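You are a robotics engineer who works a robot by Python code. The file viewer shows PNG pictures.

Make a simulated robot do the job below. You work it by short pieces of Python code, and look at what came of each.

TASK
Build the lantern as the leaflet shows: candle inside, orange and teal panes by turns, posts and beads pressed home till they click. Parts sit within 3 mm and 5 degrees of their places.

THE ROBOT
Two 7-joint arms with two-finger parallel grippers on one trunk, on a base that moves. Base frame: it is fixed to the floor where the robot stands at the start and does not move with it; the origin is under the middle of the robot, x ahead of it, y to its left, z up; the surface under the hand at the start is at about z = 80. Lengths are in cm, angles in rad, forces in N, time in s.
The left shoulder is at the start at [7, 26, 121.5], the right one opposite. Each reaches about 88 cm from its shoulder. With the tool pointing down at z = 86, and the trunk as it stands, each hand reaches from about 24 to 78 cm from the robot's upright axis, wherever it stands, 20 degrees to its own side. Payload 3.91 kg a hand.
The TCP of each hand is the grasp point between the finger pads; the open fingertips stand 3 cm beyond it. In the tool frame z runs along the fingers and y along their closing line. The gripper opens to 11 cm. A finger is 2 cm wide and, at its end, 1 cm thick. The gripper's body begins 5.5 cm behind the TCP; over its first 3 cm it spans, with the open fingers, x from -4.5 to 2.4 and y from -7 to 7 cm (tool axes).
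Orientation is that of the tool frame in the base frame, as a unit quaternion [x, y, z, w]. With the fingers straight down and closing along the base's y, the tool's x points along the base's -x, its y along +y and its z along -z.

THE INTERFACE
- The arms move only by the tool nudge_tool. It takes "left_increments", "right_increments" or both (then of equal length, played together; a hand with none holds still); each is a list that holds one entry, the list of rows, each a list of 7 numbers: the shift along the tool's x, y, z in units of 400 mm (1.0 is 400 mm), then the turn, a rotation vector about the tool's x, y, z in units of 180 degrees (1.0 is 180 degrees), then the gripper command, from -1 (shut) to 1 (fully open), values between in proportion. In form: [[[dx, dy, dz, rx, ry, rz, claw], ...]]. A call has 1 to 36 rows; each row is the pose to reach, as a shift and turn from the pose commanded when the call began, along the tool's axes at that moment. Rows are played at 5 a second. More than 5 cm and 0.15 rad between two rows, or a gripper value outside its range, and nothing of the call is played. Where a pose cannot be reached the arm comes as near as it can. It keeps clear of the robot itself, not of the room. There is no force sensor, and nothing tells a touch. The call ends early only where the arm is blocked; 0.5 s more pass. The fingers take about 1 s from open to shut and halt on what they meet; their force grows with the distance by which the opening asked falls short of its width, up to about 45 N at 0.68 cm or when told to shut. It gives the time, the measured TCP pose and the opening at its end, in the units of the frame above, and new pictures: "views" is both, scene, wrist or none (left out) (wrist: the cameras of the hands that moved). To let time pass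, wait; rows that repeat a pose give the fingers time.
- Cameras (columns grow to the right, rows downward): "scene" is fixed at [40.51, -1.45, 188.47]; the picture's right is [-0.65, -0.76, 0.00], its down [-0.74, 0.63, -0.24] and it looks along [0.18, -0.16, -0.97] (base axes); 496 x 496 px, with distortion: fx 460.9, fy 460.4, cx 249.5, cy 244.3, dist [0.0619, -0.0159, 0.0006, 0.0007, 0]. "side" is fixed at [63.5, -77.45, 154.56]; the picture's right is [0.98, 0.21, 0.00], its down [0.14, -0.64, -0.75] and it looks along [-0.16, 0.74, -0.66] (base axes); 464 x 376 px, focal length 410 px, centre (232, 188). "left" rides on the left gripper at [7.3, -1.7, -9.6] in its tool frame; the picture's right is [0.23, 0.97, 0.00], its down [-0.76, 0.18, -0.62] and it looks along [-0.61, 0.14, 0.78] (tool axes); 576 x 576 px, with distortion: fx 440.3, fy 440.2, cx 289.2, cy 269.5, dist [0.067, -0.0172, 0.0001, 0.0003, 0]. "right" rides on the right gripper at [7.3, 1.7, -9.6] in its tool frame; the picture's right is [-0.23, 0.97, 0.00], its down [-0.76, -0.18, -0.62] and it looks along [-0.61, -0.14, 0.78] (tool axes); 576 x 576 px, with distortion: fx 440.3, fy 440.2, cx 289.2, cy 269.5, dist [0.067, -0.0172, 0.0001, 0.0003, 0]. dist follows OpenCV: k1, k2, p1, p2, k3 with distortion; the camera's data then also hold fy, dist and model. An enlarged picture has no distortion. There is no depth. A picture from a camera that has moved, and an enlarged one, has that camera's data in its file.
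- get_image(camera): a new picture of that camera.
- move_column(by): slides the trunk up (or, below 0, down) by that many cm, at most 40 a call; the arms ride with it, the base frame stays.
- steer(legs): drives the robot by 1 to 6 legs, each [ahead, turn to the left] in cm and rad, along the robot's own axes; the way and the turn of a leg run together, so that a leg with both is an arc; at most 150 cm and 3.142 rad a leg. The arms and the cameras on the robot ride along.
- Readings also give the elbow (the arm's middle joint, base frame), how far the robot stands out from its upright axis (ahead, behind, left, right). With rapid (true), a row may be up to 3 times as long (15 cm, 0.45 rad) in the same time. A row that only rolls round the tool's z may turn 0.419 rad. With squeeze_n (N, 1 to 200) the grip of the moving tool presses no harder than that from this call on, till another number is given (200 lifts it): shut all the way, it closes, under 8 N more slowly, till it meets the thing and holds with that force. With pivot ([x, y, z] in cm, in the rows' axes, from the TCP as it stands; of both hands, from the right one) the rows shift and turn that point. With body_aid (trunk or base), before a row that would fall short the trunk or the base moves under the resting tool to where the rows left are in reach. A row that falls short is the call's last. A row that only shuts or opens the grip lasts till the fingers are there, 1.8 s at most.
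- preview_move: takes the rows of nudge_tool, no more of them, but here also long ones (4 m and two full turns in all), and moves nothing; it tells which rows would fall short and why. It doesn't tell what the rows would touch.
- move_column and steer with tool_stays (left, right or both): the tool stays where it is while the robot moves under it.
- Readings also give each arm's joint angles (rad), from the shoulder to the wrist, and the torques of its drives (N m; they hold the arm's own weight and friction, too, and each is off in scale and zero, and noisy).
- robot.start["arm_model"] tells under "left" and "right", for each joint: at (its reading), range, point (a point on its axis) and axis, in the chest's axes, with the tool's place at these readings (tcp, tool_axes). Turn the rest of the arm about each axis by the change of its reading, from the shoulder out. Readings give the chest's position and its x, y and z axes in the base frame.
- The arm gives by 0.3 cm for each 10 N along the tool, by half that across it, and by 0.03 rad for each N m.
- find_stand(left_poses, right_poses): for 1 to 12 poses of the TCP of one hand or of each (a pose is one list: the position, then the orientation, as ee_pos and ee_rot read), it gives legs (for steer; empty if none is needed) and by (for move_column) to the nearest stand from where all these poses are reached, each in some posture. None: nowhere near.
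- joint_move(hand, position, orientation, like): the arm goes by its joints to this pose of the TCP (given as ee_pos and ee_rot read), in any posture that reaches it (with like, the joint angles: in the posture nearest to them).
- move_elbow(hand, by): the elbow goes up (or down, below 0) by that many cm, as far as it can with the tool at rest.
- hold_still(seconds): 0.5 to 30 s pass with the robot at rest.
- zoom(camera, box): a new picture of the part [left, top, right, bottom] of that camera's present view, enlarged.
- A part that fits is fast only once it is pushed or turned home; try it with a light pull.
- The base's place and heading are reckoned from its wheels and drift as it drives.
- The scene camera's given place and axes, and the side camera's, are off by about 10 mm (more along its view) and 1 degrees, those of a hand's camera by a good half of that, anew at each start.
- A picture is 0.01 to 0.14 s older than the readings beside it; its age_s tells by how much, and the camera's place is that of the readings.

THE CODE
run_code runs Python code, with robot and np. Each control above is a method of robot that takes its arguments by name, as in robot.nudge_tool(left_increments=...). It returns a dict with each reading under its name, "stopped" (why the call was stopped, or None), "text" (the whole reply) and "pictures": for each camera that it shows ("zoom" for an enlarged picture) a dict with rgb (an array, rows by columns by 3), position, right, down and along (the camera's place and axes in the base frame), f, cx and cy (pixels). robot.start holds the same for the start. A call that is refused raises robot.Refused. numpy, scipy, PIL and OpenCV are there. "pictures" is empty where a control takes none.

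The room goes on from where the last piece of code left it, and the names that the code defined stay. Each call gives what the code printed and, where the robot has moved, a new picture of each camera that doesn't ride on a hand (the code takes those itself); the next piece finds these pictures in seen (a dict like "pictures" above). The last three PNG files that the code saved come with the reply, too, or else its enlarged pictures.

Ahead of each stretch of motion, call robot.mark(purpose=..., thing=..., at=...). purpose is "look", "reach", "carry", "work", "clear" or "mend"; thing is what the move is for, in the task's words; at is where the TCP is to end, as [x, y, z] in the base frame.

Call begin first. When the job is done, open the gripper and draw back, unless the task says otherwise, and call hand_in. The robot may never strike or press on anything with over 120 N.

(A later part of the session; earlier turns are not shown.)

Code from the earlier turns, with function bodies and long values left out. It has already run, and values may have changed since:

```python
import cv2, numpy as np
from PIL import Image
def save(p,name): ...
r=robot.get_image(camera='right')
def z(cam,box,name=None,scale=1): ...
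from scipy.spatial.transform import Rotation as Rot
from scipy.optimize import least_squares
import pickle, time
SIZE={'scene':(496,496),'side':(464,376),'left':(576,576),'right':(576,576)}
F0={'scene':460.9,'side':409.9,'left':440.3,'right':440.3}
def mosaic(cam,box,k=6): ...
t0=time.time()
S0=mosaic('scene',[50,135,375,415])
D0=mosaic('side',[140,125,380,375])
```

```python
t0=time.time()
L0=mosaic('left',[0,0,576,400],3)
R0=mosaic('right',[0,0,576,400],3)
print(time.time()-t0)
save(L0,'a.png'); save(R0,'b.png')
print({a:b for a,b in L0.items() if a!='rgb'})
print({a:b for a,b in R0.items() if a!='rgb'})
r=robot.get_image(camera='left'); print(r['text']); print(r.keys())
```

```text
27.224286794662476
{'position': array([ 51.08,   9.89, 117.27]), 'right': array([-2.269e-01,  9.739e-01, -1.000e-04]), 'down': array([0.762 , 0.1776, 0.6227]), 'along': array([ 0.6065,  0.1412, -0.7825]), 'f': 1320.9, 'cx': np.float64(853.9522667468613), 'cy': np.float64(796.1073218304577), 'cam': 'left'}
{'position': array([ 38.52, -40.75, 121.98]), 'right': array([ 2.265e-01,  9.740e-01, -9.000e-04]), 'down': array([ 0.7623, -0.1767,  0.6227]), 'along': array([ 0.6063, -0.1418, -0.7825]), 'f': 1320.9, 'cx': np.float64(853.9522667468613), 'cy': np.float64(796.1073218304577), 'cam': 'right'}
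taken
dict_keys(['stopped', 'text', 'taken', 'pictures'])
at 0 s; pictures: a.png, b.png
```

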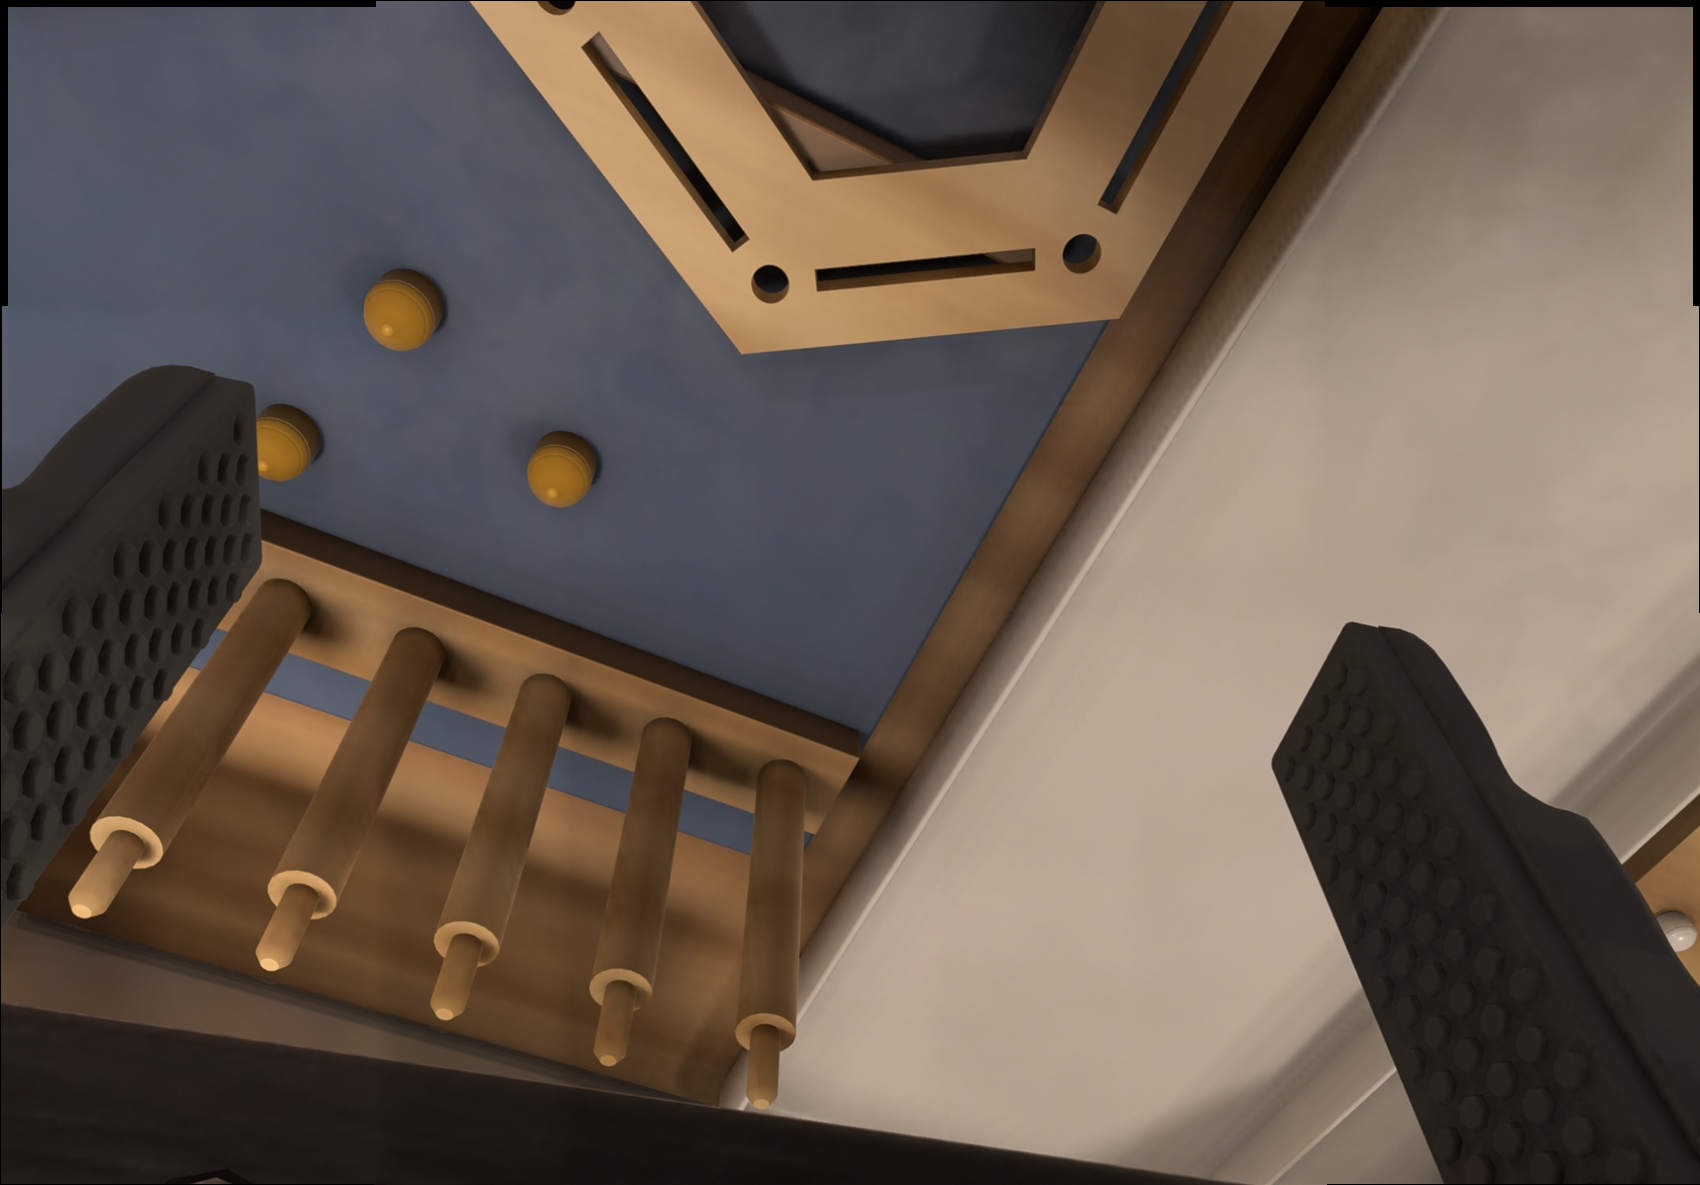

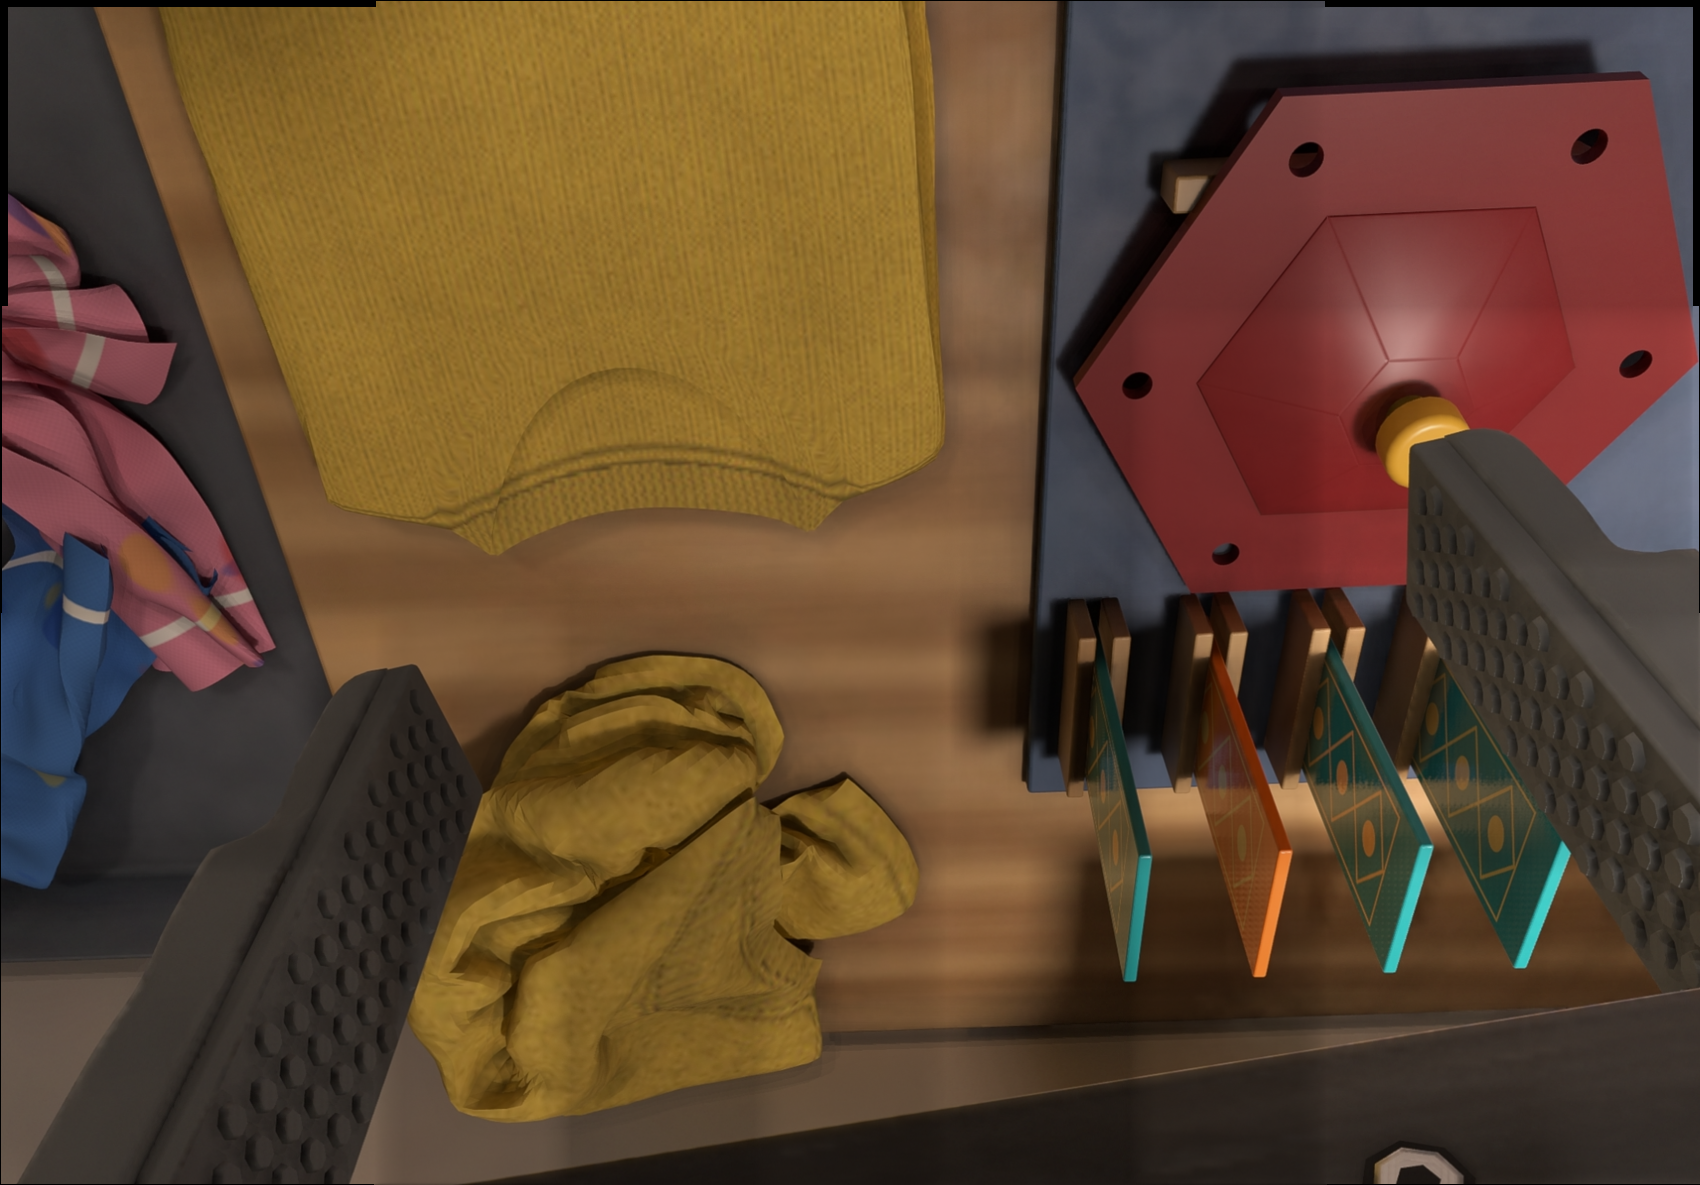

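```python
from scipy.ndimage import map_coordinates, gaussian_filter
np.set_printoptions(precision=3,suppress=True,linewidth=160)
CORR={c:np.zeros(6) for c in SIZE}
def camRT(p,corr=None):
    Rn=np.array([p['right'],p['down'],p['along']]).T
    u,s,vt=np.linalg.svd(Rn); Rn=u@vt
    c=CORR[p['cam']] if corr is None else corr
    return Rn@Rot.from_rotvec(c[3:]).as_matrix(), np.array(p['position'])+Rn@c[:3]
def proj(p,X,corr=None):
    R,t=camRT(p,corr); Y=(np.asarray(X,float)-t)@R
    return np.stack([p['cx']+p['f']*Y[...,0]/Y[...,2],p['cy']+p['f']*Y[...,1]/Y[...,2]],-1)
def ray(p,uv,corr=None):
    R,t=camRT(p,corr); d=R@np.array([(uv[0]-p['cx'])/p['f'],(uv[1]-p['cy'])/p['f'],1]); return t,d/np.linalg.norm(d)
def onz(p,uv,zz):
    t,d=ray(p,uv); return t+d*(zz-t[2])/d[2]
def tri(*obs):
    A=np.zeros((3,3));b=np.zeros(3)
    for p,uv in obs:
        t,d=ray(p,uv); M=np.eye(3)-np.outer(d,d); A+=M;b+=M@t
    X=np.linalg.solve(A,b)
    return X,[float(np.round(np.linalg.norm(np.cross(X-ray(p,uv)[0],ray(p,uv)[1])),3)) for p,uv in obs]
def hole(p,uv,r,n=72,out=1.45):
    im=p['rgb'].astype(np.float32); c=np.array(uv,float)
    for it in range(2):
        pts=[]
        for a in np.linspace(0,2*np.pi,n,endpoint=False):
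            rr=np.arange(r*out,r*0.3,-0.25); xs=c[0]+rr*np.cos(a); ys=c[1]+rr*np.sin(a)
            v=np.stack([map_coordinates(im[...,k],[ys,xs],order=1) for k in range(3)],-1)
            ref=np.median(v[:8],0); d=np.linalg.norm(v-ref,axis=1)
            th=max(12,0.3*d.max()); idx=np.argmax(d>th)
            if d[idx]<=th: continue
            loc=d[idx:idx+10].max(); j=np.argmax(d>loc*0.5)
            pts.append([xs[j],ys[j]])
        pts=np.array(pts,np.float32)
        for k in range(4):
            (ex,ey),(A,B),ang=cv2.fitEllipse(pts)
            t=np.radians(ang); q=(pts-[ex,ey])@np.array([[np.cos(t),-np.sin(t)],[np.sin(t),np.cos(t)]])
            e=np.abs(np.hypot(q[:,0]/(A/2),q[:,1]/(B/2))-1)*r
            pts=pts[e<max(0.5,2.5*np.median(e))]
        c=np.array([ex,ey])
    return c,(round(A,1),round(B,1),len(pts))
H={'S0':(S0,{'B':[(1028,889),(1226,891),(1325,1064),(1223,1240),(1020,1238),(924,1059)],'G':[(750,1154),(844,1336),(731,1523),(521,1520)],'F':[(1426,431),(1592,513),(1600,689),(1432,782),(1263,692),(1264,517)]},13),
'D0':(D0,{'B':[(567,447),(733,493),(768,623),(620,710),(441,655),(424,522)],'G':[(727,176),(876,212),(913,311),(789,377),(629,336),(605,234)],'F':[(520,871),(725,866),(863,1021),(794,1203),(567,1216),(432,1038)]},12),
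'L0':(L0,{'G':[(770,284),(1082,253)]},19),'R0':(R0,{'F':[(1306,159),(1589,146),(1635,364),(1137,385),(1225,553)]},17)}
HH={}
for k,(p,dd,r) in H.items():
    for g,l in dd.items():
        for uv in l:
            c,inf=hole(p,uv,r); X=onz(p,c,82.3); HH[(k,g,uv)]=c
            print(k,g,uv,c,inf,X)
```

```text
S0 B (1028, 889) [1028.677  889.34 ] (26.3, 27.0, 72) [57.406 -7.676 82.3  ]
S0 B (1226, 891) [1226.012  891.842] (26.5, 26.9, 72) [ 52.379 -13.435  82.3  ]
S0 B (1325, 1064) [1324.808 1064.624] (27.1, 27.6, 72) [ 44.886 -11.981  82.3  ]
S0 B (1223, 1240) [1223.197 1240.563] (28.0, 28.2, 72) [42.406 -4.756 82.3  ]
S0 B (1020, 1238) [1019.528 1237.891] (27.7, 28.4, 72) [47.441  1.011 82.3  ]
S0 B (924, 1059) [ 924.134 1059.578] (27.1, 27.8, 72) [54.939 -0.459 82.3  ]
S0 G (750, 1154) [ 749.488 1154.372] (24.1, 24.7, 72) [56.453  6.827 82.3  ]
S0 G (844, 1336) [ 843.701 1336.7  ] (24.2, 25.1, 72) [48.907  8.3   82.3  ]
S0 G (731, 1523) [ 731.104 1522.698] (24.7, 26.6, 72) [46.408 15.59  82.3  ]
S0 G (521, 1520) [ 521.104 1520.379] (24.8, 26.6, 72) [51.467 21.411 82.3  ]
S0 F (1426, 431) [1426.175  430.728] (20.3, 22.7, 72) [ 61.404 -31.798  82.3  ]
S0 F (1592, 513) [1592.222  512.558] (20.7, 22.9, 72) [ 54.515 -34.578  82.3  ]
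S0 F (1600, 689) [1599.726  689.003] (21.6, 23.4, 72) [ 48.959 -29.906  82.3  ]
S0 F (1432, 782) [1432.444  782.199] (22.1, 23.4, 72) [ 50.433 -22.397  82.3  ]
S0 F (1263, 692) [1263.175  692.652] (21.7, 22.8, 72) [ 57.446 -19.702  82.3  ]
S0 F (1264, 517) [1264.26   517.499] (20.4, 22.8, 72) [ 62.872 -24.436  82.3  ]
D0 B (567, 447) [567.515 446.882] (15.8, 23.8, 72) [47.92 -0.54 82.3 ]
D0 B (733, 493) [732.941 493.05 ] (16.6, 24.2, 72) [55.379 -1.919 82.3  ]
D0 B (768, 623) [767.521 622.712] (18.5, 25.7, 72) [57.887 -9.083 82.3  ]
D0 B (620, 710) [619.507 710.006] (20.0, 26.6, 72) [ 52.934 -14.856  82.3  ]
D0 B (441, 655) [441.038 654.746] (18.9, 26.0, 72) [ 45.475 -13.482  82.3  ]
D0 B (424, 522) [423.989 521.992] (17.0, 24.6, 72) [42.972 -6.337 82.3  ]
D0 G (727, 176) [726.739 176.17 ] (10.7, 18.3, 72) [51.624 20.418 82.3  ]
D0 G (876, 212) [876.702 216.44 ] (19.8, 23.3, 32) [59.232 18.677 82.3  ]
D0 G (913, 311) [913.407 305.544] (22.1, 24.8, 38) [61.64  12.237 82.3  ]
D0 G (789, 377) [788.746 377.558] (13.1, 20.6, 72) [56.682  5.994 82.3  ]
D0 G (629, 336) [628.883 330.434] (22.2, 24.6, 32) [49.077  7.744 82.3  ]
D0 G (605, 234) [605.093 239.223] (21.8, 22.0, 32) [46.713 14.193 82.3  ]
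D0 F (520, 871) [520.596 871.602] (21.2, 25.5, 72) [ 50.861 -23.216  82.3  ]
D0 F (725, 866) [725.21  865.824] (20.2, 25.0, 72) [ 58.101 -21.418  82.3  ]
D0 F (863, 1021) [ 862.716 1021.304] (21.9, 26.8, 72) [ 63.76  -27.006  82.3  ]
D0 F (794, 1203) [ 793.978 1203.63 ] (24.7, 28.5, 72) [ 62.372 -34.349  82.3  ]
D0 F (567, 1216) [ 567.097 1215.723] (25.9, 28.5, 72) [ 55.289 -36.285  82.3  ]
D0 F (432, 1038) [ 432.289 1038.564] (23.8, 26.8, 72) [ 49.436 -30.742  82.3  ]
L0 G (770, 284) [769.687 283.791] (36.8, 38.5, 72) [62.193 10.238 82.3  ]
L0 G (1082, 253) [1081.441  253.423] (36.5, 40.8, 72) [59.646 17.837 82.3  ]
R0 F (1306, 159) [1305.853  159.224] (29.9, 38.9, 72) [ 50.108 -30.614  82.3  ]
R0 F (1589, 146) [1588.977  146.019] (27.9, 42.3, 72) [ 51.53  -23.006  82.3  ]
R0 F (1635, 364) [1635.289  363.671] (22.4, 36.0, 72) [ 58.252 -20.959  82.3  ]
R0 F (1137, 385) [1136.883  385.262] (25.3, 31.0, 72) [ 55.497 -35.799  82.3  ]
R0 F (1225, 553) [1225.152  553.594] (20.5, 27.7, 72) [ 61.964 -33.478  82.3  ]
at 0 s; pictures: none, as the robot has not moved
```

```python
IM={'S0':S0,'D0':D0,'L0':L0,'R0':R0}
OBS=[]  # (image, landmark, uv, sigma)
def add(i,n,uv,s=1.0): OBS.append((i,n,np.array(uv,float),s))
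def addh(i,n,uv,r,s=0.5):
    c,inf=hole(IM[i],uv,r); add(i,n,c,s); return c,inf
for j,uv in zip([0,5,4,3,2,1],H['S0'][1]['B']): add('S0',f'B.h{j}',HH[('S0','B',uv)],.5)
for j,uv in zip([2,1,0,5,4,3],H['D0'][1]['B']): add('D0',f'B.h{j}',HH[('D0','B',uv)],.5)
for j,uv in zip([5,4,3,2],H['S0'][1]['G']): add('S0',f'G.h{j}',HH[('S0','G',uv)],.5)
for j,uv in zip([2,1,0,5,4,3],H['D0'][1]['G']):
    if j in(2,5): add('D0',f'G.h{j}',HH[('D0','G',uv)],.5)
    else: add('D0',f'G.h{j}',uv,1.5)
for j,uv in zip([0,1],H['L0'][1]['G']): add('L0',f'G.h{j}',HH[('L0','G',uv)],.5)
for j,uv in zip([5,4,3,2,1,0],H['S0'][1]['F']): add('S0',f'F.h{j}',HH[('S0','F',uv)],.5)
for j,uv in zip([2,1,0,5,4,3],H['D0'][1]['F']): add('D0',f'F.h{j}',HH[('D0','F',uv)],.5)
for j,uv in zip([3,2,1,4,5],H['R0'][1]['F']): add('R0',f'F.h{j}',HH[('R0','F',uv)],.5)
# corners
for j,uv in zip([0,5,4,3,2,1],[(1006,847),(1251,850),(1376,1067),(1248,1286),(993,1282),(874,1059)]): add('S0',f'B.c{j}',uv,1.5)
for j,uv in zip([5,4,3,2],[(778,1110),(896,1337),(756,1571),(494,1568)]): add('S0',f'G.c{j}',uv,1.5)
for j,uv in zip([5,4,3,0],[(712,1217),(773,1336),(699,1457),(578,1215)]): add('S0',f'G.i{j}',uv,1.5)
add('L0','G.c0',(741,354),1.5); add('L0','G.c1',(1120,318),1.5); add('L0','G.i0',(813,181),1.5); add('L0','G.i1',(1027,158),1.5)
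for j,uv in enumerate([(631,558),(528,611),(424,666),(319,721),(212,777),(103,833)]): add('S0',f'P{j}',uv,1.2)
for j,uv in zip([1,2,3,4,5],[(83,911),(269,964),(444,1014),(608,1060),(761,1104)]): add('L0',f'P{j}',uv,1.2)
add('D0','P0',(1229,370),2); add('D0','P5',(1319,87),2)
def crops(items,name,half=50,k=4,cols=6):
    ims=[]
    for p,uv in items:
        M=np.array([[k,0,half*k-k*uv[0]],[0,k,half*k-k*uv[1]]],float)
        a=cv2.warpAffine(p['rgb'],M,(2*half*k,2*half*k),flags=cv2.INTER_CUBIC).copy()
        cv2.drawMarker(a,(half*k,half*k),(0,255,0),cv2.MARKER_CROSS,14,1); ims.append(a)
    while len(ims)%cols: ims.append(np.zeros_like(ims[0]))
    Image.fromarray(np.vstack([np.hstack(ims[i:i+cols]) for i in range(0,len(ims),cols)])).save(name)
crops([(IM[i],uv) for i,n,uv,s in OBS if n[0]=='P'],'a.png',25,5,5)
crops([(S0,u) for u in [(853,487),(1042,714),(1397,961),(680,781),(687,922),(537,928)]]+[(D0,u) for u in [(1207,785),(881,732),(444,751),(1081,534),(977,467),(1065,409)]]+[(L0,u) for u in [(263,466),(387,330),(552,493)]],'b.png',45,3,6)
```

```text
at 0 s; pictures: a.png, b.png
```

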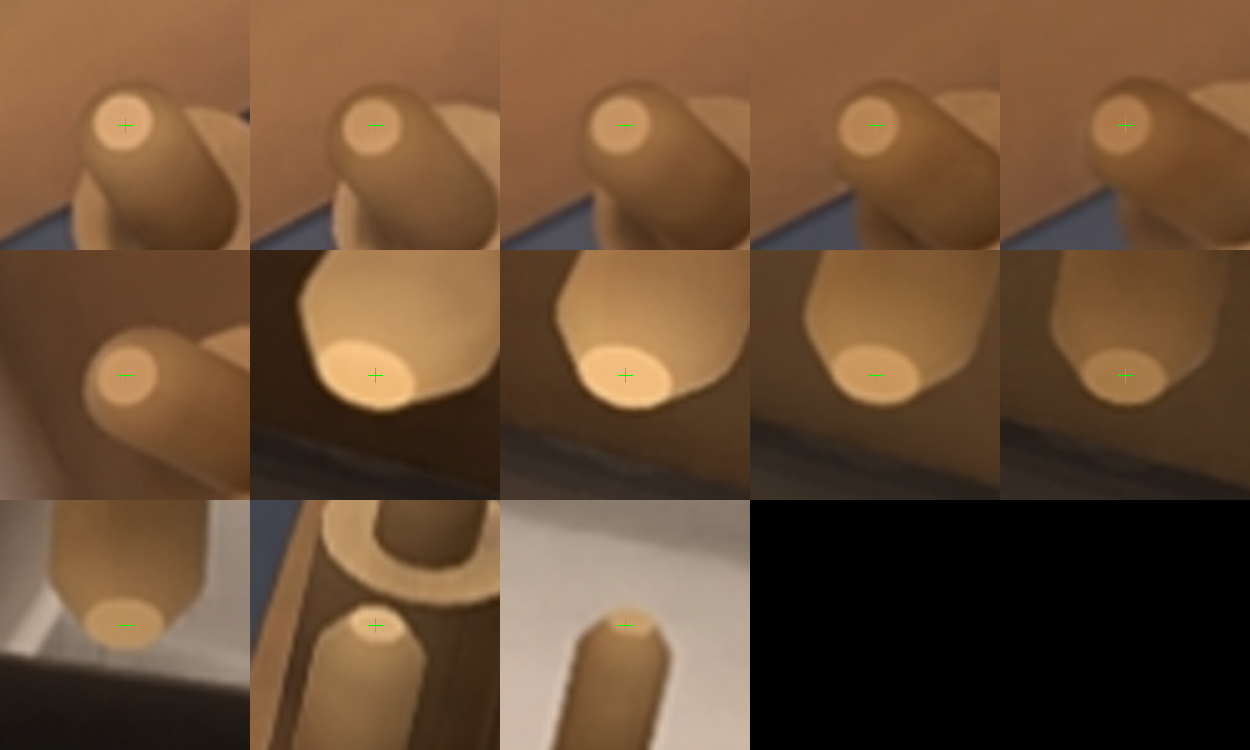

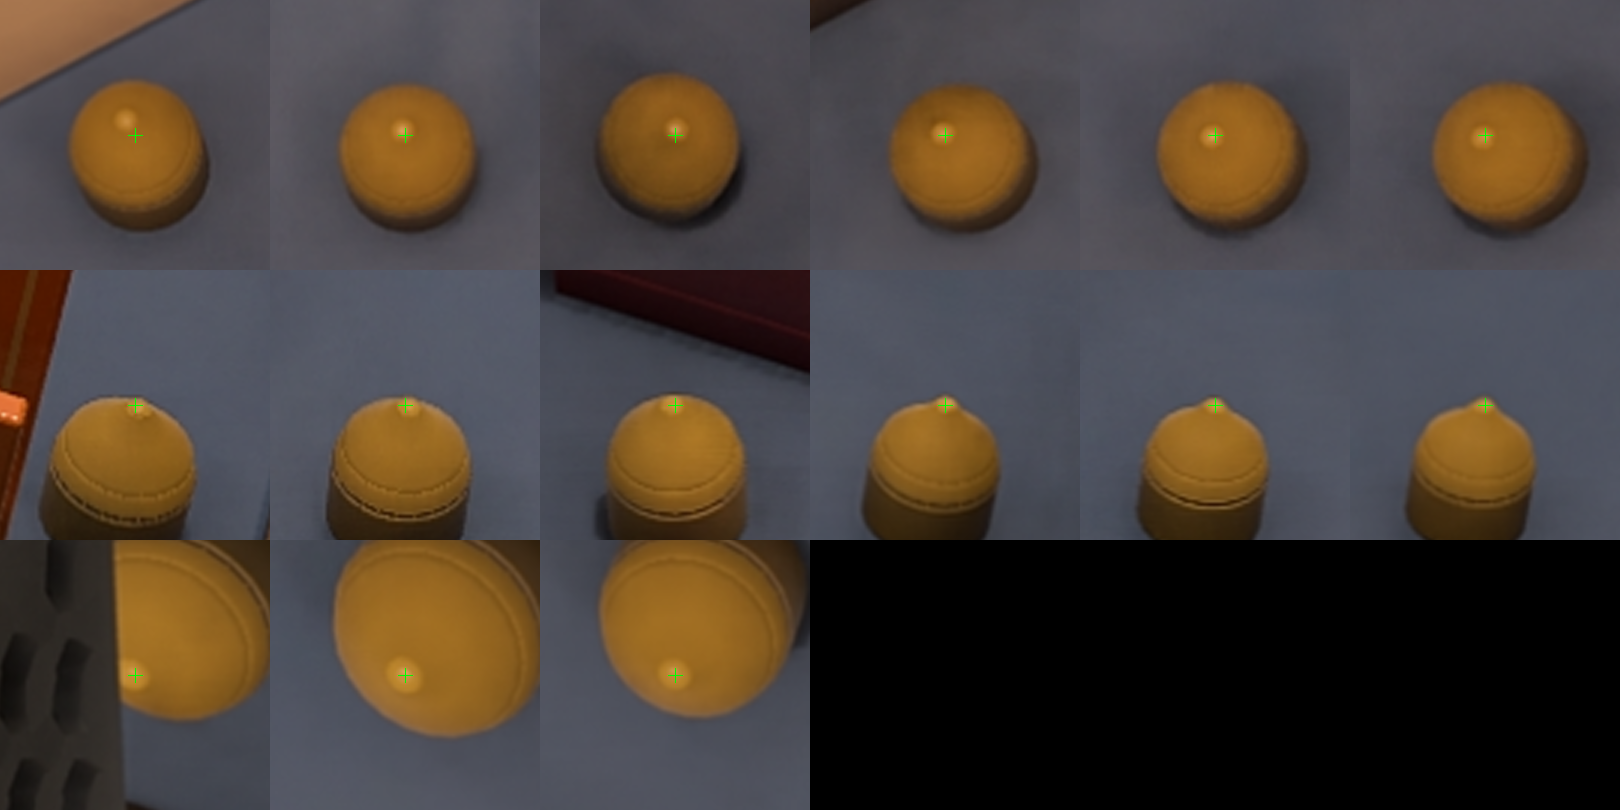

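```python
OBS=[o for o in OBS if o[1][0]!='P']
for j,uv in enumerate([(630.6,557.6),(527.2,611.2),(423,666),(317.5,721.2),(211,777),(103.2,833)]): add('S0',f'P{j}',uv,.6)
for j,uv in zip([1,2,3,4,5],[(81.5,911),(269,964.2),(444,1014),(608,1060.2),(761,1103.6)]): add('L0',f'P{j}',uv,.7)
add('D0','P0',(1229.4,369.6),.8); add('D0','P5',(1319.8,86.4),.8)
for j,uv in enumerate([(849.7,482),(1041,712.3),(1397.7,959),(679.3,780),(686,922.3),(536,928.7)]): add('S0',f'E{j}',uv,1)
for j,uv in enumerate([(1208,785.5),(882,732.3),(443.2,750.7),(1081,533.7),(977,467),(1065,409)]): add('D0',f'E{j}',uv,1.2)
for j,uv in zip([3,4,5],[(262.5,466.5),(386.7,330.3),(552,493)]): add('L0',f'E{j}',uv,1.2)
# pane top edge ends (middle of thickness); a = far end (+x), b = near end
PS=[((983,334),(1048,448)),((1079,284),(1145,398)),((1174,234),(1241,347)),((1269,186),(1336,296)),((1363,137),(1430,248)),((1455,89),(1523,197))]
PD=[((1195,699),(1044,656)),((1170,787),(1013,741)),((1142,881),(981,832)),((1113,981),(946,929)),((1081,1091),(907,1033)),((1046,1209),(868,1149))]
PR={5:((1130,980),(1145,856)),4:((1259,976),(1285,852)),3:((1390,971),(1427,847)),2:((1520,967),None)}
for j in range(6):
    for e,k in(('a',0),('b',1)):
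        add('S0',f'N{j}{e}',PS[j][k],2); add('D0',f'N{j}{e}',PD[j][k],2)
        if j in PR and PR[j][k]: add('R0',f'N{j}{e}',PR[j][k],2)
crops([(IM[i],uv) for i,n,uv,s in OBS if n[0]=='N'],'a.png',20,5,8)
crops([(L0,u) for u in [(254,385),(262,560),(1349,623),(1272,764)]]+[(R0,u) for u in [(415,664),(483,789),(1410,446),(1408,605)]],'b.png',60,3,4)
```

```text
at 0 s; pictures: a.png, b.png
```

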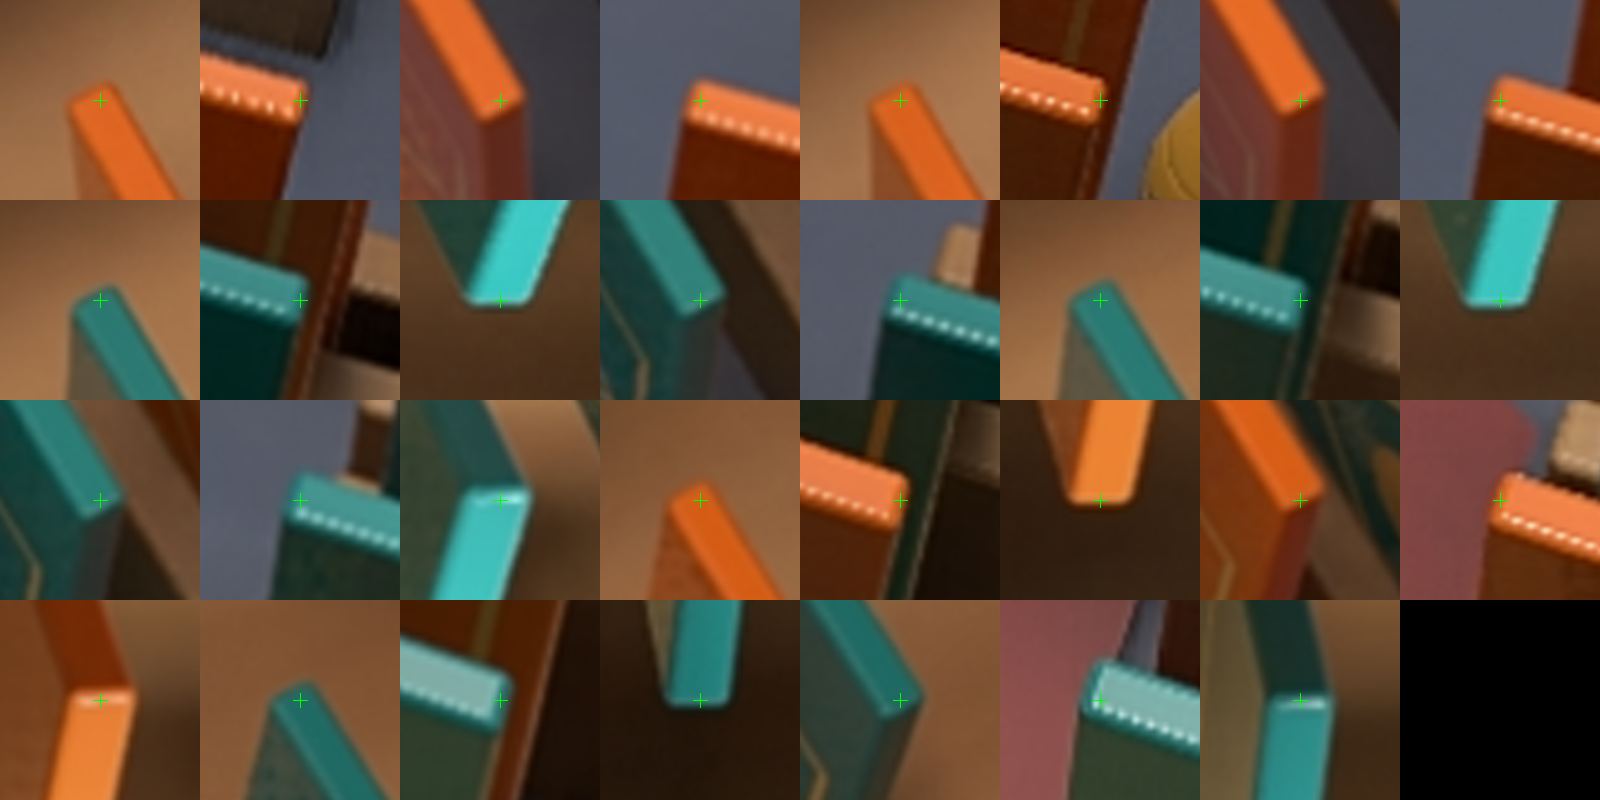

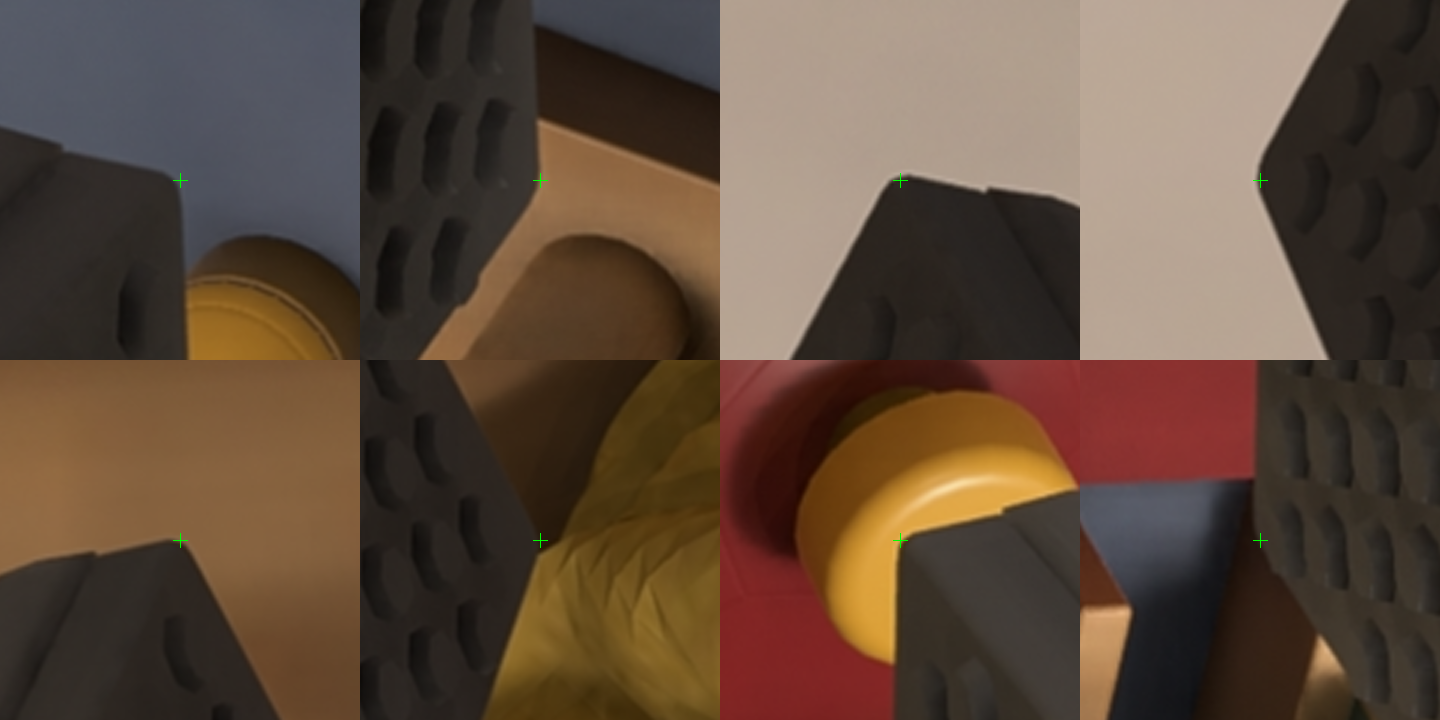

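```python
print(robot.start['left_ee_rot'],robot.start['left_ee_pos'],type(robot.start['left_ee_rot']))
def nomRT(p): return camRT(p,np.zeros(6))
for h,p in(('left',L0),('right',R0)):
    Rt=Rot.from_quat(robot.start[h+'_ee_rot']).as_matrix(); R,t=nomRT(p)
    print(h,np.round(Rt.T@(t-robot.start[h+'_ee_pos']),3).tolist(),np.round((Rt.T@R).T,4).tolist())
def mount(h):
    s=-1 if h=='left' else 1
    a=np.arcsin(0.2267); b=np.arccos(0.7825)
    u=np.array([np.cos(a),s*np.sin(a),0]) # direction to camera
    al=-np.sin(b)*u+np.cos(b)*np.array([0,0,1.]); ri=np.array([-s*np.sin(a),np.cos(a),0]); dn=np.cross(al,ri)
    return np.array([ri,dn,al]).T, u*7.455+[0,0,-9.52]
print(mount('left'),mount('right'))
def toolof(p):
    Rm,tm=mount(p['cam']); R,t=nomRT(p); Rt=R@Rm.T; return Rt,t-Rt@tm
print(toolof(L0),toolof(R0))
L0['gap']=11.02; R0['gap']=11.03
for n,uv in zip(['T+-','T--','T++','T-+'],[(255,383.5),(262.5,564),(1348,620.5),(1270.5,764)]): add('L0',n,uv,2)
for n,uv in zip(['T+-','T--','T++','T-+'],[(416.5,662),(484,790),(1409.5,444),(1408,608)]): add('R0',n,uv,2)
PAR={}
for c in SIZE: PAR['cam.'+c]=np.zeros(6)
PAR['B']=np.array([50,-6.5,82.3,-0.19]); PAR['G']=np.array([54,14,82.3,-0.19]); PAR['F']=np.array([56,-27,82.3,0.46])
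PAR['dim']=np.array([7.6,9.5,9.4,4.]) # hole radius, base corner, ring corner, ring inner
PAR['tip']=np.array([1.0,3.0,0.0])
def lm(P,n,i=None):
    if n[0]=='T' and len(n)==3:
        Rt,tt=toolof(IM[i]); sx=1 if n[1]=='+' else -1; sy=1 if n[2]=='+' else -1
        return tt+Rt@np.array([sx*P['tip'][0],sy*(IM[i]['gap']/2+P['tip'][2]),P['tip'][1]])
    if '.' in n:
        o,f=n.split('.'); x,y,zz,th=P[o]; j=int(f[1])
        r=P['dim'][0] if f[0]=='h' else P['dim'][3] if f[0]=='i' else P['dim'][1] if o[0]=='B' else P['dim'][2]
        a=th+j*np.pi/3; return np.array([x+r*np.cos(a),y+r*np.sin(a),zz])
    return P[n]
EXTRA=[]
def imcorr(P,i):
    c=P['cam.'+IM[i]['cam']]
    return c+P['im.'+i] if 'im.'+i in P else c
def solve(verbose=True,fixed=()):
    global PAR
    for i,n,uv,s in OBS:
        if IM[i]['cam'] in('left','right') and 'im.'+i not in PAR: PAR['im.'+i]=np.zeros(6)
        if '.' not in n and n[0]!='T' and n not in PAR:
            PAR[n]=tri(*[(IM[a],u) for a,b,u,_ in OBS if b==n])[0]
    keys=[k for k in PAR if k not in fixed]; off=np.cumsum([0]+[len(PAR[k]) for k in keys])
    def unp(x):
        P=dict(PAR); P.update({k:x[off[j]:off[j+1]] for j,k in enumerate(keys)}); return P
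    byim={}
    for o in OBS: byim.setdefault(o[0],[]).append(o)
    def res(x):
        P=unp(x); out=[]
        for i,l in byim.items():
            w=[o for o in l if o[1][0]!='T']; f=[o for o in l if o[1][0]=='T']
            if w: out.append(((proj(IM[i],np.array([lm(P,o[1],i) for o in w]),imcorr(P,i))-np.array([o[2] for o in w]))/np.array([o[3] for o in w])[:,None]).ravel())
            if f: out.append(((proj(IM[i],np.array([lm(P,o[1],i) for o in f]),P['cam.'+IM[i]['cam']])-np.array([o[2] for o in f]))/np.array([o[3] for o in f])[:,None]).ravel())
        for c in SIZE:
            k=1 if c in('scene','side') else .55
            out.append(P['cam.'+c]/(k*np.array([.7,.7,1.2,.012,.012,.012])))
        for k in P:
            if k.startswith('im.'): out.append(P[k]/np.array([.04,.04,.04,.0015,.0015,.0015]))
        out.append((P['tip']-[1,3,0])/[.1,.1,.05])
        for e in EXTRA: out.append(np.atleast_1d(e(P)))
        return np.concatenate(out)
    s=least_squares(res,np.concatenate([PAR[k] for k in keys]),x_scale='jac',loss='soft_l1',f_scale=2.5,max_nfev=30)
    PAR={k:v.copy() for k,v in unp(s.x).items()}
    for c in SIZE: CORR[c]=PAR['cam.'+c]
    sd=np.sqrt(np.diag(np.linalg.pinv(s.jac.T@s.jac))); SD={k:sd[off[j]:off[j+1]] for j,k in enumerate(keys)}
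    print('cost',round(s.cost,1),'n',len(s.fun))
    for i,n,uv,sg in OBS:
        e=proj(IM[i],lm(PAR,n,i),PAR['cam.'+IM[i]['cam']] if n[0]=='T' else imcorr(PAR,i))-uv
        if np.linalg.norm(e)>3*sg: print(' big',i,n,e)
    if verbose:
        for k in keys:
            if verbose is True or any(k.startswith(v) for v in verbose): print(k,np.round(PAR[k],4 if k[:2] in('ca','im') else 3).tolist(),SD[k])
EXTRA.append(lambda P:[(P[f'P{j}'][2]-P['P0'][2])/.02 for j in range(1,6)]+[(P[f'E{j}'][2]-P['E0'][2])/.02 for j in range(1,6)])
solve()
```

```text
[0.0, 1.0, 0.0, 0.001] [58.33, 11.52, 107.75] <class 'list'>
left [7.231, -1.63, -9.534] [[0.2269, 0.9739, -0.0003], [-0.7633, 0.1776, -0.6212], [-0.6049, 0.1412, 0.7837]]
right [7.26, 1.73, -9.52] [[-0.2265, 0.974, 0.0009], [-0.7623, -0.1767, -0.6227], [-0.6063, -0.1418, 0.7825]]
(array([[ 0.227, -0.762, -0.606],
       [ 0.974,  0.177,  0.141],
       [ 0.   , -0.623,  0.782]]), array([ 7.261, -1.69 , -9.52 ])) (array([[-0.227, -0.762, -0.606],
       [ 0.974, -0.177, -0.141],
       [ 0.   , -0.623,  0.782]]), array([ 7.261,  1.69 , -9.52 ]))
(array([[-1., -0.,  0.],
       [-0.,  1., -0.],
       [-0., -0., -1.]]), array([ 58.341,  11.581, 107.751])) (array([[-1.   , -0.   , -0.   ],
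       [-0.   ,  1.   , -0.001],
       [ 0.   , -0.001, -1.   ]]), array([ 45.779, -42.447, 112.46 ]))
cost 1356.3 n 301
 big D0 G.h2 [ 1.598 -0.301]
 big L0 G.h0 [ 6.537 -1.768]
 big L0 G.h1 [-6.876 -0.067]
 big S0 F.h5 [  1.51  -10.469]
 big S0 F.h3 [-2.768  8.453]
 big S0 F.h2 [-1.921  7.766]
 big S0 F.h0 [-0.234 -9.304]
 big D0 F.h2 [-1.585 17.073]
 big D0 F.h1 [-0.567  1.882]
 big D0 F.h0 [  2.586 -13.63 ]
 big D0 F.h5 [  1.377 -14.255]
 big D0 F.h4 [-2.195  0.019]
 big D0 F.h3 [-1.681 15.981]
 big R0 F.h3 [-0.072 -5.345]
 big R0 F.h2 [-12.612  -0.541]
 big R0 F.h1 [-0.696  7.907]
 big R0 F.h4 [ 9.57  -0.024]
 big R0 F.h5 [11.555 15.81 ]
 big L0 G.c0 [ 5.749 -1.976]
 big L0 G.c1 [-8.826 -0.446]
 big L0 G.i0 [5.531 0.542]
 big L0 G.i1 [-4.798  3.534]
 big S0 P0 [-0.183 -3.042]
 big S0 P1 [0.364 2.303]
 big L0 P1 [-0.7    2.028]
 big D0 P0 [ -5.028 -29.945]
 big D0 P5 [ -3.21  -24.178]
 big S0 E3 [ 0.598 -3.787]
 big S0 E4 [ 0.885 -3.886]
 big S0 E5 [ 0.151 -3.579]
 big L0 E3 [ 9.334 -5.761]
 big L0 E4 [10.076 -2.372]
 big L0 E5 [ 4.949 -5.716]
 big S0 N5a [-0.737 -6.773]
 big L0 T++ [-9.6   -0.313]
 big L0 T-+ [-8.504 -3.132]
 big R0 T+- [-30.811  -4.173]
 big R0 T-- [-28.293   0.769]
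cam.scene [0.097, -0.1441, 0.6144, 0.0015, 0.0009, -0.0015] [0.287 0.326 0.475 0.003 0.003 0.003]
cam.side [-0.1032, -0.1856, 0.4081, 0.0016, -0.0, 0.0029] [0.292 0.308 0.359 0.002 0.002 0.002]
cam.left [0.1711, 0.0834, 0.1447, 0.0018, 0.0196, 0.0009] [0.127 0.133 0.324 0.004 0.007 0.002]
cam.right [-0.4015, -0.1922, -0.6262, 0.0076, -0.0003, -0.0033] [0.08  0.138 0.337 0.005 0.004 0.002]
B [50.1, -6.659, 81.726, -0.191] [0.204 0.21  0.434 0.003]
G [54.034, 13.568, 82.439, -0.191] [0.213 0.313 0.435 0.003]
F [56.282, -27.716, 81.218, 0.33] [0.217 0.149 0.438 0.003]
dim [7.646, 9.552, 9.633, 5.001] [0.045 0.061 0.064 0.037]
tip [1.018, 3.357, 0.338] [0.025 0.202 0.137]
im.L0 [0.3947, -0.0534, -0.0984, 0.0029, 0.0157, 0.0018] [0.268 0.048 0.065 0.002 0.008 0.002]
im.R0 [0.1458, -0.191, 0.0194, 0.0047, 0.0045, -0.0012] [0.093 0.115 0.041 0.003 0.003 0.001]
P0 [73.193, -4.186, 96.134] [0.249 0.242 0.353]
P1 [73.813, -0.211, 96.113] [0.247 0.259 0.354]
P2 [74.581, 3.63, 96.132] [0.25  0.273 0.354]
P3 [75.354, 7.495, 96.143] [0.254 0.29  0.353]
P4 [76.126, 11.384, 96.153] [0.26  0.31  0.353]
P5 [76.964, 15.279, 96.122] [0.265 0.331 0.353]
E0 [75.027, -13.152, 81.851] [0.263 0.215 0.432]
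E1 [62.724, -12.972, 81.839] [0.224 0.199 0.433]
E2 [46.338, -17.252, 81.84] [0.207 0.17  0.433]
E3 [69.846, -0.552, 81.87] [0.245 0.262 0.433]
E4 [65.247, 2.673, 81.865] [0.232 0.271 0.433]
E5 [68.801, 7.265, 81.864] [0.244 0.298 0.433]
N0a [72.794, -19.174, 92.789] [0.254 0.196 0.401]
N0b [67.828, -18.208, 92.776] [0.237 0.19  0.4  ]
N1a [72.056, -23.101, 92.731] [0.254 0.186 0.401]
N1b [67.051, -22.124, 92.69] [0.237 0.179 0.4  ]
N2a [71.306, -27.026, 92.727] [0.254 0.172 0.399]
N2b [66.309, -26.07, 92.647] [0.237 0.17  0.4  ]
N3a [70.545, -30.981, 92.75] [0.255 0.167 0.398]
N3b [65.571, -30.039, 92.712] [0.238 0.158 0.393]
N4a [69.796, -34.99, 92.783] [0.255 0.165 0.397]
N4b [64.789, -34.019, 92.737] [0.239 0.156 0.393]
N5a [69.042, -38.947, 92.798] [0.256 0.166 0.397]
N5b [64.089, -38.011, 92.682] [0.241 0.157 0.393]
at 0 s; pictures: none, as the robot has not moved
```

```python
def objR(v): return Rot.from_rotvec([v[4],v[5],0]).as_matrix()@Rot.from_rotvec([0,0,v[3]]).as_matrix()
def lm(P,n,i=None):
    if n[0]=='T' and len(n)==3:
        Rt,tt=toolof(IM[i]); sx=1 if n[1]=='+' else -1; sy=1 if n[2]=='+' else -1
        return tt+Rt@np.array([sx*P['tip'][0],sy*(IM[i]['gap']/2+P['tip'][2]),P['tip'][1]])
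    if '.' in n:
        o,f=n.split('.'); v=P[o]; j=int(f[1])
        r=P['dim'][0] if f[0]=='h' else P['dim'][3] if f[0]=='i' else P['dim'][1] if o[0]=='B' else P['dim'][2]
        a=v[3]+j*np.pi/3; q=np.array([r*np.cos(a),r*np.sin(a),0])
        if len(v)>4:
            w=np.array([v[4],v[5],0]); th=np.linalg.norm(w)+1e-12; k=w/th
            q=q*np.cos(th)+np.array([0,0,k[0]*q[1]-k[1]*q[0]])*np.sin(th)+k*(k@q)*(1-np.cos(th))
        return v[:3]+q
    return P[n]
PAR['F']=np.r_[PAR['F'][:4],0,0]; PAR['G']=np.r_[PAR['G'][:4],0,0]
FING=[o for o in OBS if o[1][0]=='T']; OBS=[o for o in OBS if o[1][0]!='T']
solve()
for i,n,uv,s in FING:
    Rt,tt=toolof(IM[i]); t,d=ray(IM[i],uv); t=Rt.T@(t-tt); d=Rt.T@d
    print(i,n,t+d*(3-t[2])/d[2])
```

```text
cost 14.0 n 285
cam.scene [0.0922, -0.4232, 1.001, 0.0097, 0.0065, -0.0015] [0.344 0.317 0.627 0.002 0.002 0.004]
cam.side [0.0182, -0.5893, 0.4823, 0.0017, 0.001, 0.0075] [0.379 0.384 0.616 0.002 0.003 0.003]
cam.left [0.1747, -0.0174, 0.5503, 0.0008, 0.0059, -0.0048] [0.338 0.277 0.431 0.004 0.004 0.004]
cam.right [-0.2507, 0.0205, -0.4132, 0.0005, 0.0023, 0.0093] [0.325 0.274 0.393 0.003 0.003 0.004]
B [50.482, -7.805, 83.525, -0.193] [0.327 0.282 0.53  0.004]
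G [54.352, 12.028, 84.127, -0.192, -0.0, 0.0] [0.359 0.372 0.529 0.004 0.003 0.006]
F [56.519, -28.489, 83.167, 0.331, 0.029, 0.15] [0.334 0.285 0.531 0.004 0.002 0.003]
dim [7.494, 9.373, 9.377, 4.918] [0.064 0.083 0.083 0.046]
tip [1.0, 3.0, 0.0] [0.1  0.1  0.05]
im.L0 [0.0019, -0.0002, 0.0019, 0.0, 0.0003, -0.0002] [0.04  0.04  0.04  0.001 0.001 0.001]
im.R0 [-0.0026, 0.0002, -0.0015, 0.0, 0.0001, 0.0004] [0.04  0.04  0.04  0.001 0.001 0.001]
P0 [73.585, -5.268, 96.05] [0.412 0.301 0.456]
P1 [74.353, -1.405, 96.051] [0.419 0.316 0.457]
P2 [75.098, 2.467, 96.052] [0.428 0.331 0.457]
P3 [75.852, 6.34, 96.052] [0.437 0.35  0.457]
P4 [76.599, 10.216, 96.048] [0.447 0.371 0.457]
P5 [77.354, 14.08, 96.046] [0.456 0.394 0.457]
E0 [74.943, -14.208, 83.505] [0.421 0.291 0.53 ]
E1 [62.863, -14.008, 83.505] [0.361 0.278 0.531]
E2 [46.771, -18.174, 83.505] [0.317 0.27  0.531]
E3 [69.789, -1.715, 83.504] [0.402 0.315 0.531]
E4 [65.278, 1.459, 83.505] [0.384 0.323 0.531]
E5 [68.753, 5.927, 83.505] [0.406 0.347 0.531]
N0a [72.736, -20.072, 94.256] [0.403 0.289 0.474]
N0b [67.863, -19.107, 94.249] [0.378 0.283 0.474]
N1a [71.999, -23.938, 94.229] [0.398 0.292 0.474]
N1b [67.089, -22.961, 94.194] [0.373 0.285 0.474]
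N2a [71.241, -27.811, 94.245] [0.393 0.296 0.47 ]
N2b [66.348, -26.845, 94.183] [0.369 0.291 0.474]
N3a [70.473, -31.661, 94.251] [0.39  0.306 0.47 ]
N3b [65.596, -30.719, 94.225] [0.366 0.297 0.468]
N4a [69.718, -35.561, 94.258] [0.387 0.319 0.469]
N4b [64.807, -34.59, 94.231] [0.364 0.31  0.468]
N5a [68.96, -39.416, 94.247] [0.385 0.335 0.469]
N5b [64.104, -38.477, 94.157] [0.362 0.326 0.468]
L0 T+- [ 1.143 -5.78   3.   ]
L0 T-- [-0.802 -5.781  3.   ]
L0 T++ [1.176 5.343 3.   ]
L0 T-+ [-0.776  5.353  3.   ]
R0 T+- [ 0.698 -5.196  3.   ]
R0 T-- [-1.226 -5.196  3.   ]
R0 T++ [0.732 5.851 3.   ]
R0 T-+ [-1.269  5.879  3.   ]
at 0 s; pictures: none, as the robot has not moved
```

```python
OBS+= [(i,n,uv,1.5) for i,n,uv,s in FING]
PAR['G']=PAR['G'][:4]
solve()
def T(*a): 
    X,e=tri(*a); return np.round(X,2),e
zB=PAR['B'][2]
print('mat corner',T((S0,(1909,932)),(D0,(0,1095))))
print('candle flame',T((S0,(1735,938)),(D0,(160,876))))
print('candle top',T((S0,(1727,944)),(D0,(166,910))))
print('knob top',T((S0,(1431,559)),(D0,(671,962))))
print('rack corner',T((S0,(720,593)),(D0,(1206,666))), T((S0,(762,668)),(D0,(1117,641))))
print('sleeper', T((S0,(1770,819)),(D0,(194,1057))))
print('post0 shoulder',T((S0,(643,574)),(D0,(1219,416))))
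def vert(p,uv,xy):
    t,d=ray(p,uv); s=((np.array(xy)-t[:2])@d[:2])/(d[:2]@d[:2]); return t+s*d
c5=lm(PAR,'B.c5'); print('base corner',c5,vert(D0,(626,744),c5[:2]),vert(D0,(626,783),c5[:2]))
c5=lm(PAR,'G.c5'); print('ring corner',c5,vert(D0,(798,405),c5[:2]),vert(D0,(798,418),c5[:2]))
```

```text
cost 19.6 n 301
cam.scene [-0.1028, -0.4872, 0.235, 0.0099, 0.0081, 0.0018] [0.207 0.21  0.18  0.002 0.002 0.001]
cam.side [-0.1407, -0.3188, -0.4046, 0.0011, 0.0036, 0.0098] [0.161 0.168 0.162 0.001 0.002 0.001]
cam.left [0.3521, 0.1631, 0.8427, 0.0026, 0.0046, -0.0023] [0.05  0.077 0.136 0.003 0.003 0.001]
cam.right [-0.5794, -0.1487, -0.4643, -0.0006, -0.001, 0.0102] [0.04  0.076 0.145 0.003 0.002 0.001]
B [50.589, -7.768, 82.948, -0.197] [0.096 0.056 0.173 0.002]
G [54.579, 12.305, 83.551, -0.196] [0.1   0.076 0.174 0.002]
F [56.63, -28.741, 82.596, 0.327, 0.029, 0.149] [0.103 0.058 0.177 0.001 0.002 0.002]
dim [7.59, 9.493, 9.497, 4.982] [0.015 0.03  0.028 0.021]
tip [0.968, 3.002, -0.005] [0.011 0.096 0.047]
im.L0 [0.0074, -0.0127, -0.0072, 0.0005, 0.0003, 0.0001] [0.04  0.039 0.038 0.001 0.001 0.001]
im.R0 [-0.0, 0.0126, 0.0086, -0.0004, 0.0001, 0.0015] [0.04  0.039 0.038 0.001 0.001 0.001]
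P0 [73.998, -5.271, 95.633] [0.108 0.062 0.16 ]
P1 [74.793, -1.357, 95.634] [0.107 0.066 0.161]
P2 [75.559, 2.559, 95.635] [0.11  0.067 0.161]
P3 [76.333, 6.476, 95.635] [0.114 0.069 0.161]
P4 [77.102, 10.395, 95.631] [0.117 0.074 0.161]
P5 [77.879, 14.304, 95.627] [0.119 0.08  0.16 ]
E0 [75.343, -14.339, 82.927] [0.121 0.069 0.175]
E1 [63.108, -14.094, 82.927] [0.108 0.064 0.176]
E2 [46.794, -18.257, 82.928] [0.101 0.063 0.176]
E3 [70.164, -1.665, 82.926] [0.115 0.074 0.176]
E4 [65.608, 1.563, 82.928] [0.109 0.071 0.176]
E5 [69.141, 6.076, 82.926] [0.115 0.078 0.176]
N0a [73.086, -20.263, 93.824] [0.121 0.086 0.192]
N0b [68.153, -19.269, 93.817] [0.115 0.083 0.191]
N1a [72.326, -24.177, 93.799] [0.121 0.085 0.192]
N1b [67.356, -23.17, 93.763] [0.115 0.083 0.191]
N2a [71.544, -28.092, 93.822] [0.12  0.073 0.182]
N2b [66.592, -27.101, 93.753] [0.115 0.083 0.191]
N3a [70.754, -31.99, 93.829] [0.121 0.074 0.181]
N3b [65.816, -31.017, 93.799] [0.115 0.07  0.179]
N4a [69.976, -35.939, 93.839] [0.122 0.075 0.181]
N4b [65.004, -34.936, 93.807] [0.116 0.071 0.179]
N5a [69.195, -39.842, 93.83] [0.122 0.077 0.181]
N5b [64.279, -38.873, 93.734] [0.117 0.073 0.179]
mat corner (array([ 34.75, -34.52,  80.79]), [0.107, 0.107])
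candle flame (array([ 39.03, -27.95,  85.66]), [0.009, 0.009])
candle top (array([ 39.04, -28.03,  83.82]), [0.029, 0.029])
knob top (array([ 57.23, -28.85,  86.81]), [0.002, 0.002])
rack corner (array([75.33, -7.58, 82.25]), [0.038, 0.038]) (array([71.83, -6.93, 82.29]), [0.041, 0.041])
sleeper (array([ 41.51, -32.93,  82.73]), [0.047, 0.047])
post0 shoulder (array([74.02, -5.32, 93.38]), [0.016, 0.016])
base corner [ 53.638 -16.758  82.948] [ 53.608 -16.763  83.156] [ 53.641 -16.758  80.863]
ring corner [57.636  3.314 83.551] [57.656  3.315 83.608] [57.701  3.318 82.85 ]
at 0 s; pictures: none, as the robot has not moved
```

```python
def dia(p,uv,px,zz):
    X=onz(p,uv,zz); R,t=camRT(p); return px/p['f']*((X-t)@R[:,2])
print('base hole',dia(S0,(1028,889),27.0,82.95),dia(D0,(619,710),26.6,82.95))
print('ring hole',dia(S0,(749,1154),24.7,83.55),dia(L0,(770,284),37.5,83.55))
print('roof hole',dia(S0,(1263,692),22.8,82.6))
print('recess',hole(S0,(1125,1062),52,out=1.2),hole(D0,(592,572),42,out=1.35))
print(dia(S0,(1125,1062),106,82.95))
z('scene',[195,270,285,360],'a.png',3)
z('side',[200,190,280,255],'b.png',3)
z('scene',[300,255,370,325],'c.png',2)
```

```text
base hole 1.039702628055417 1.0293988171410124
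ring hole 0.9227114841091053 0.9186397388669176
roof hole 0.8975935272241424
recess (array([1124.317, 1062.376]), (104.4, 105.1, 72)) (array([592.041, 571.801]), (68.9, 96.5, 72))
4.019412092117614
at 0 s; pictures: a.png, b.png, c.png
```

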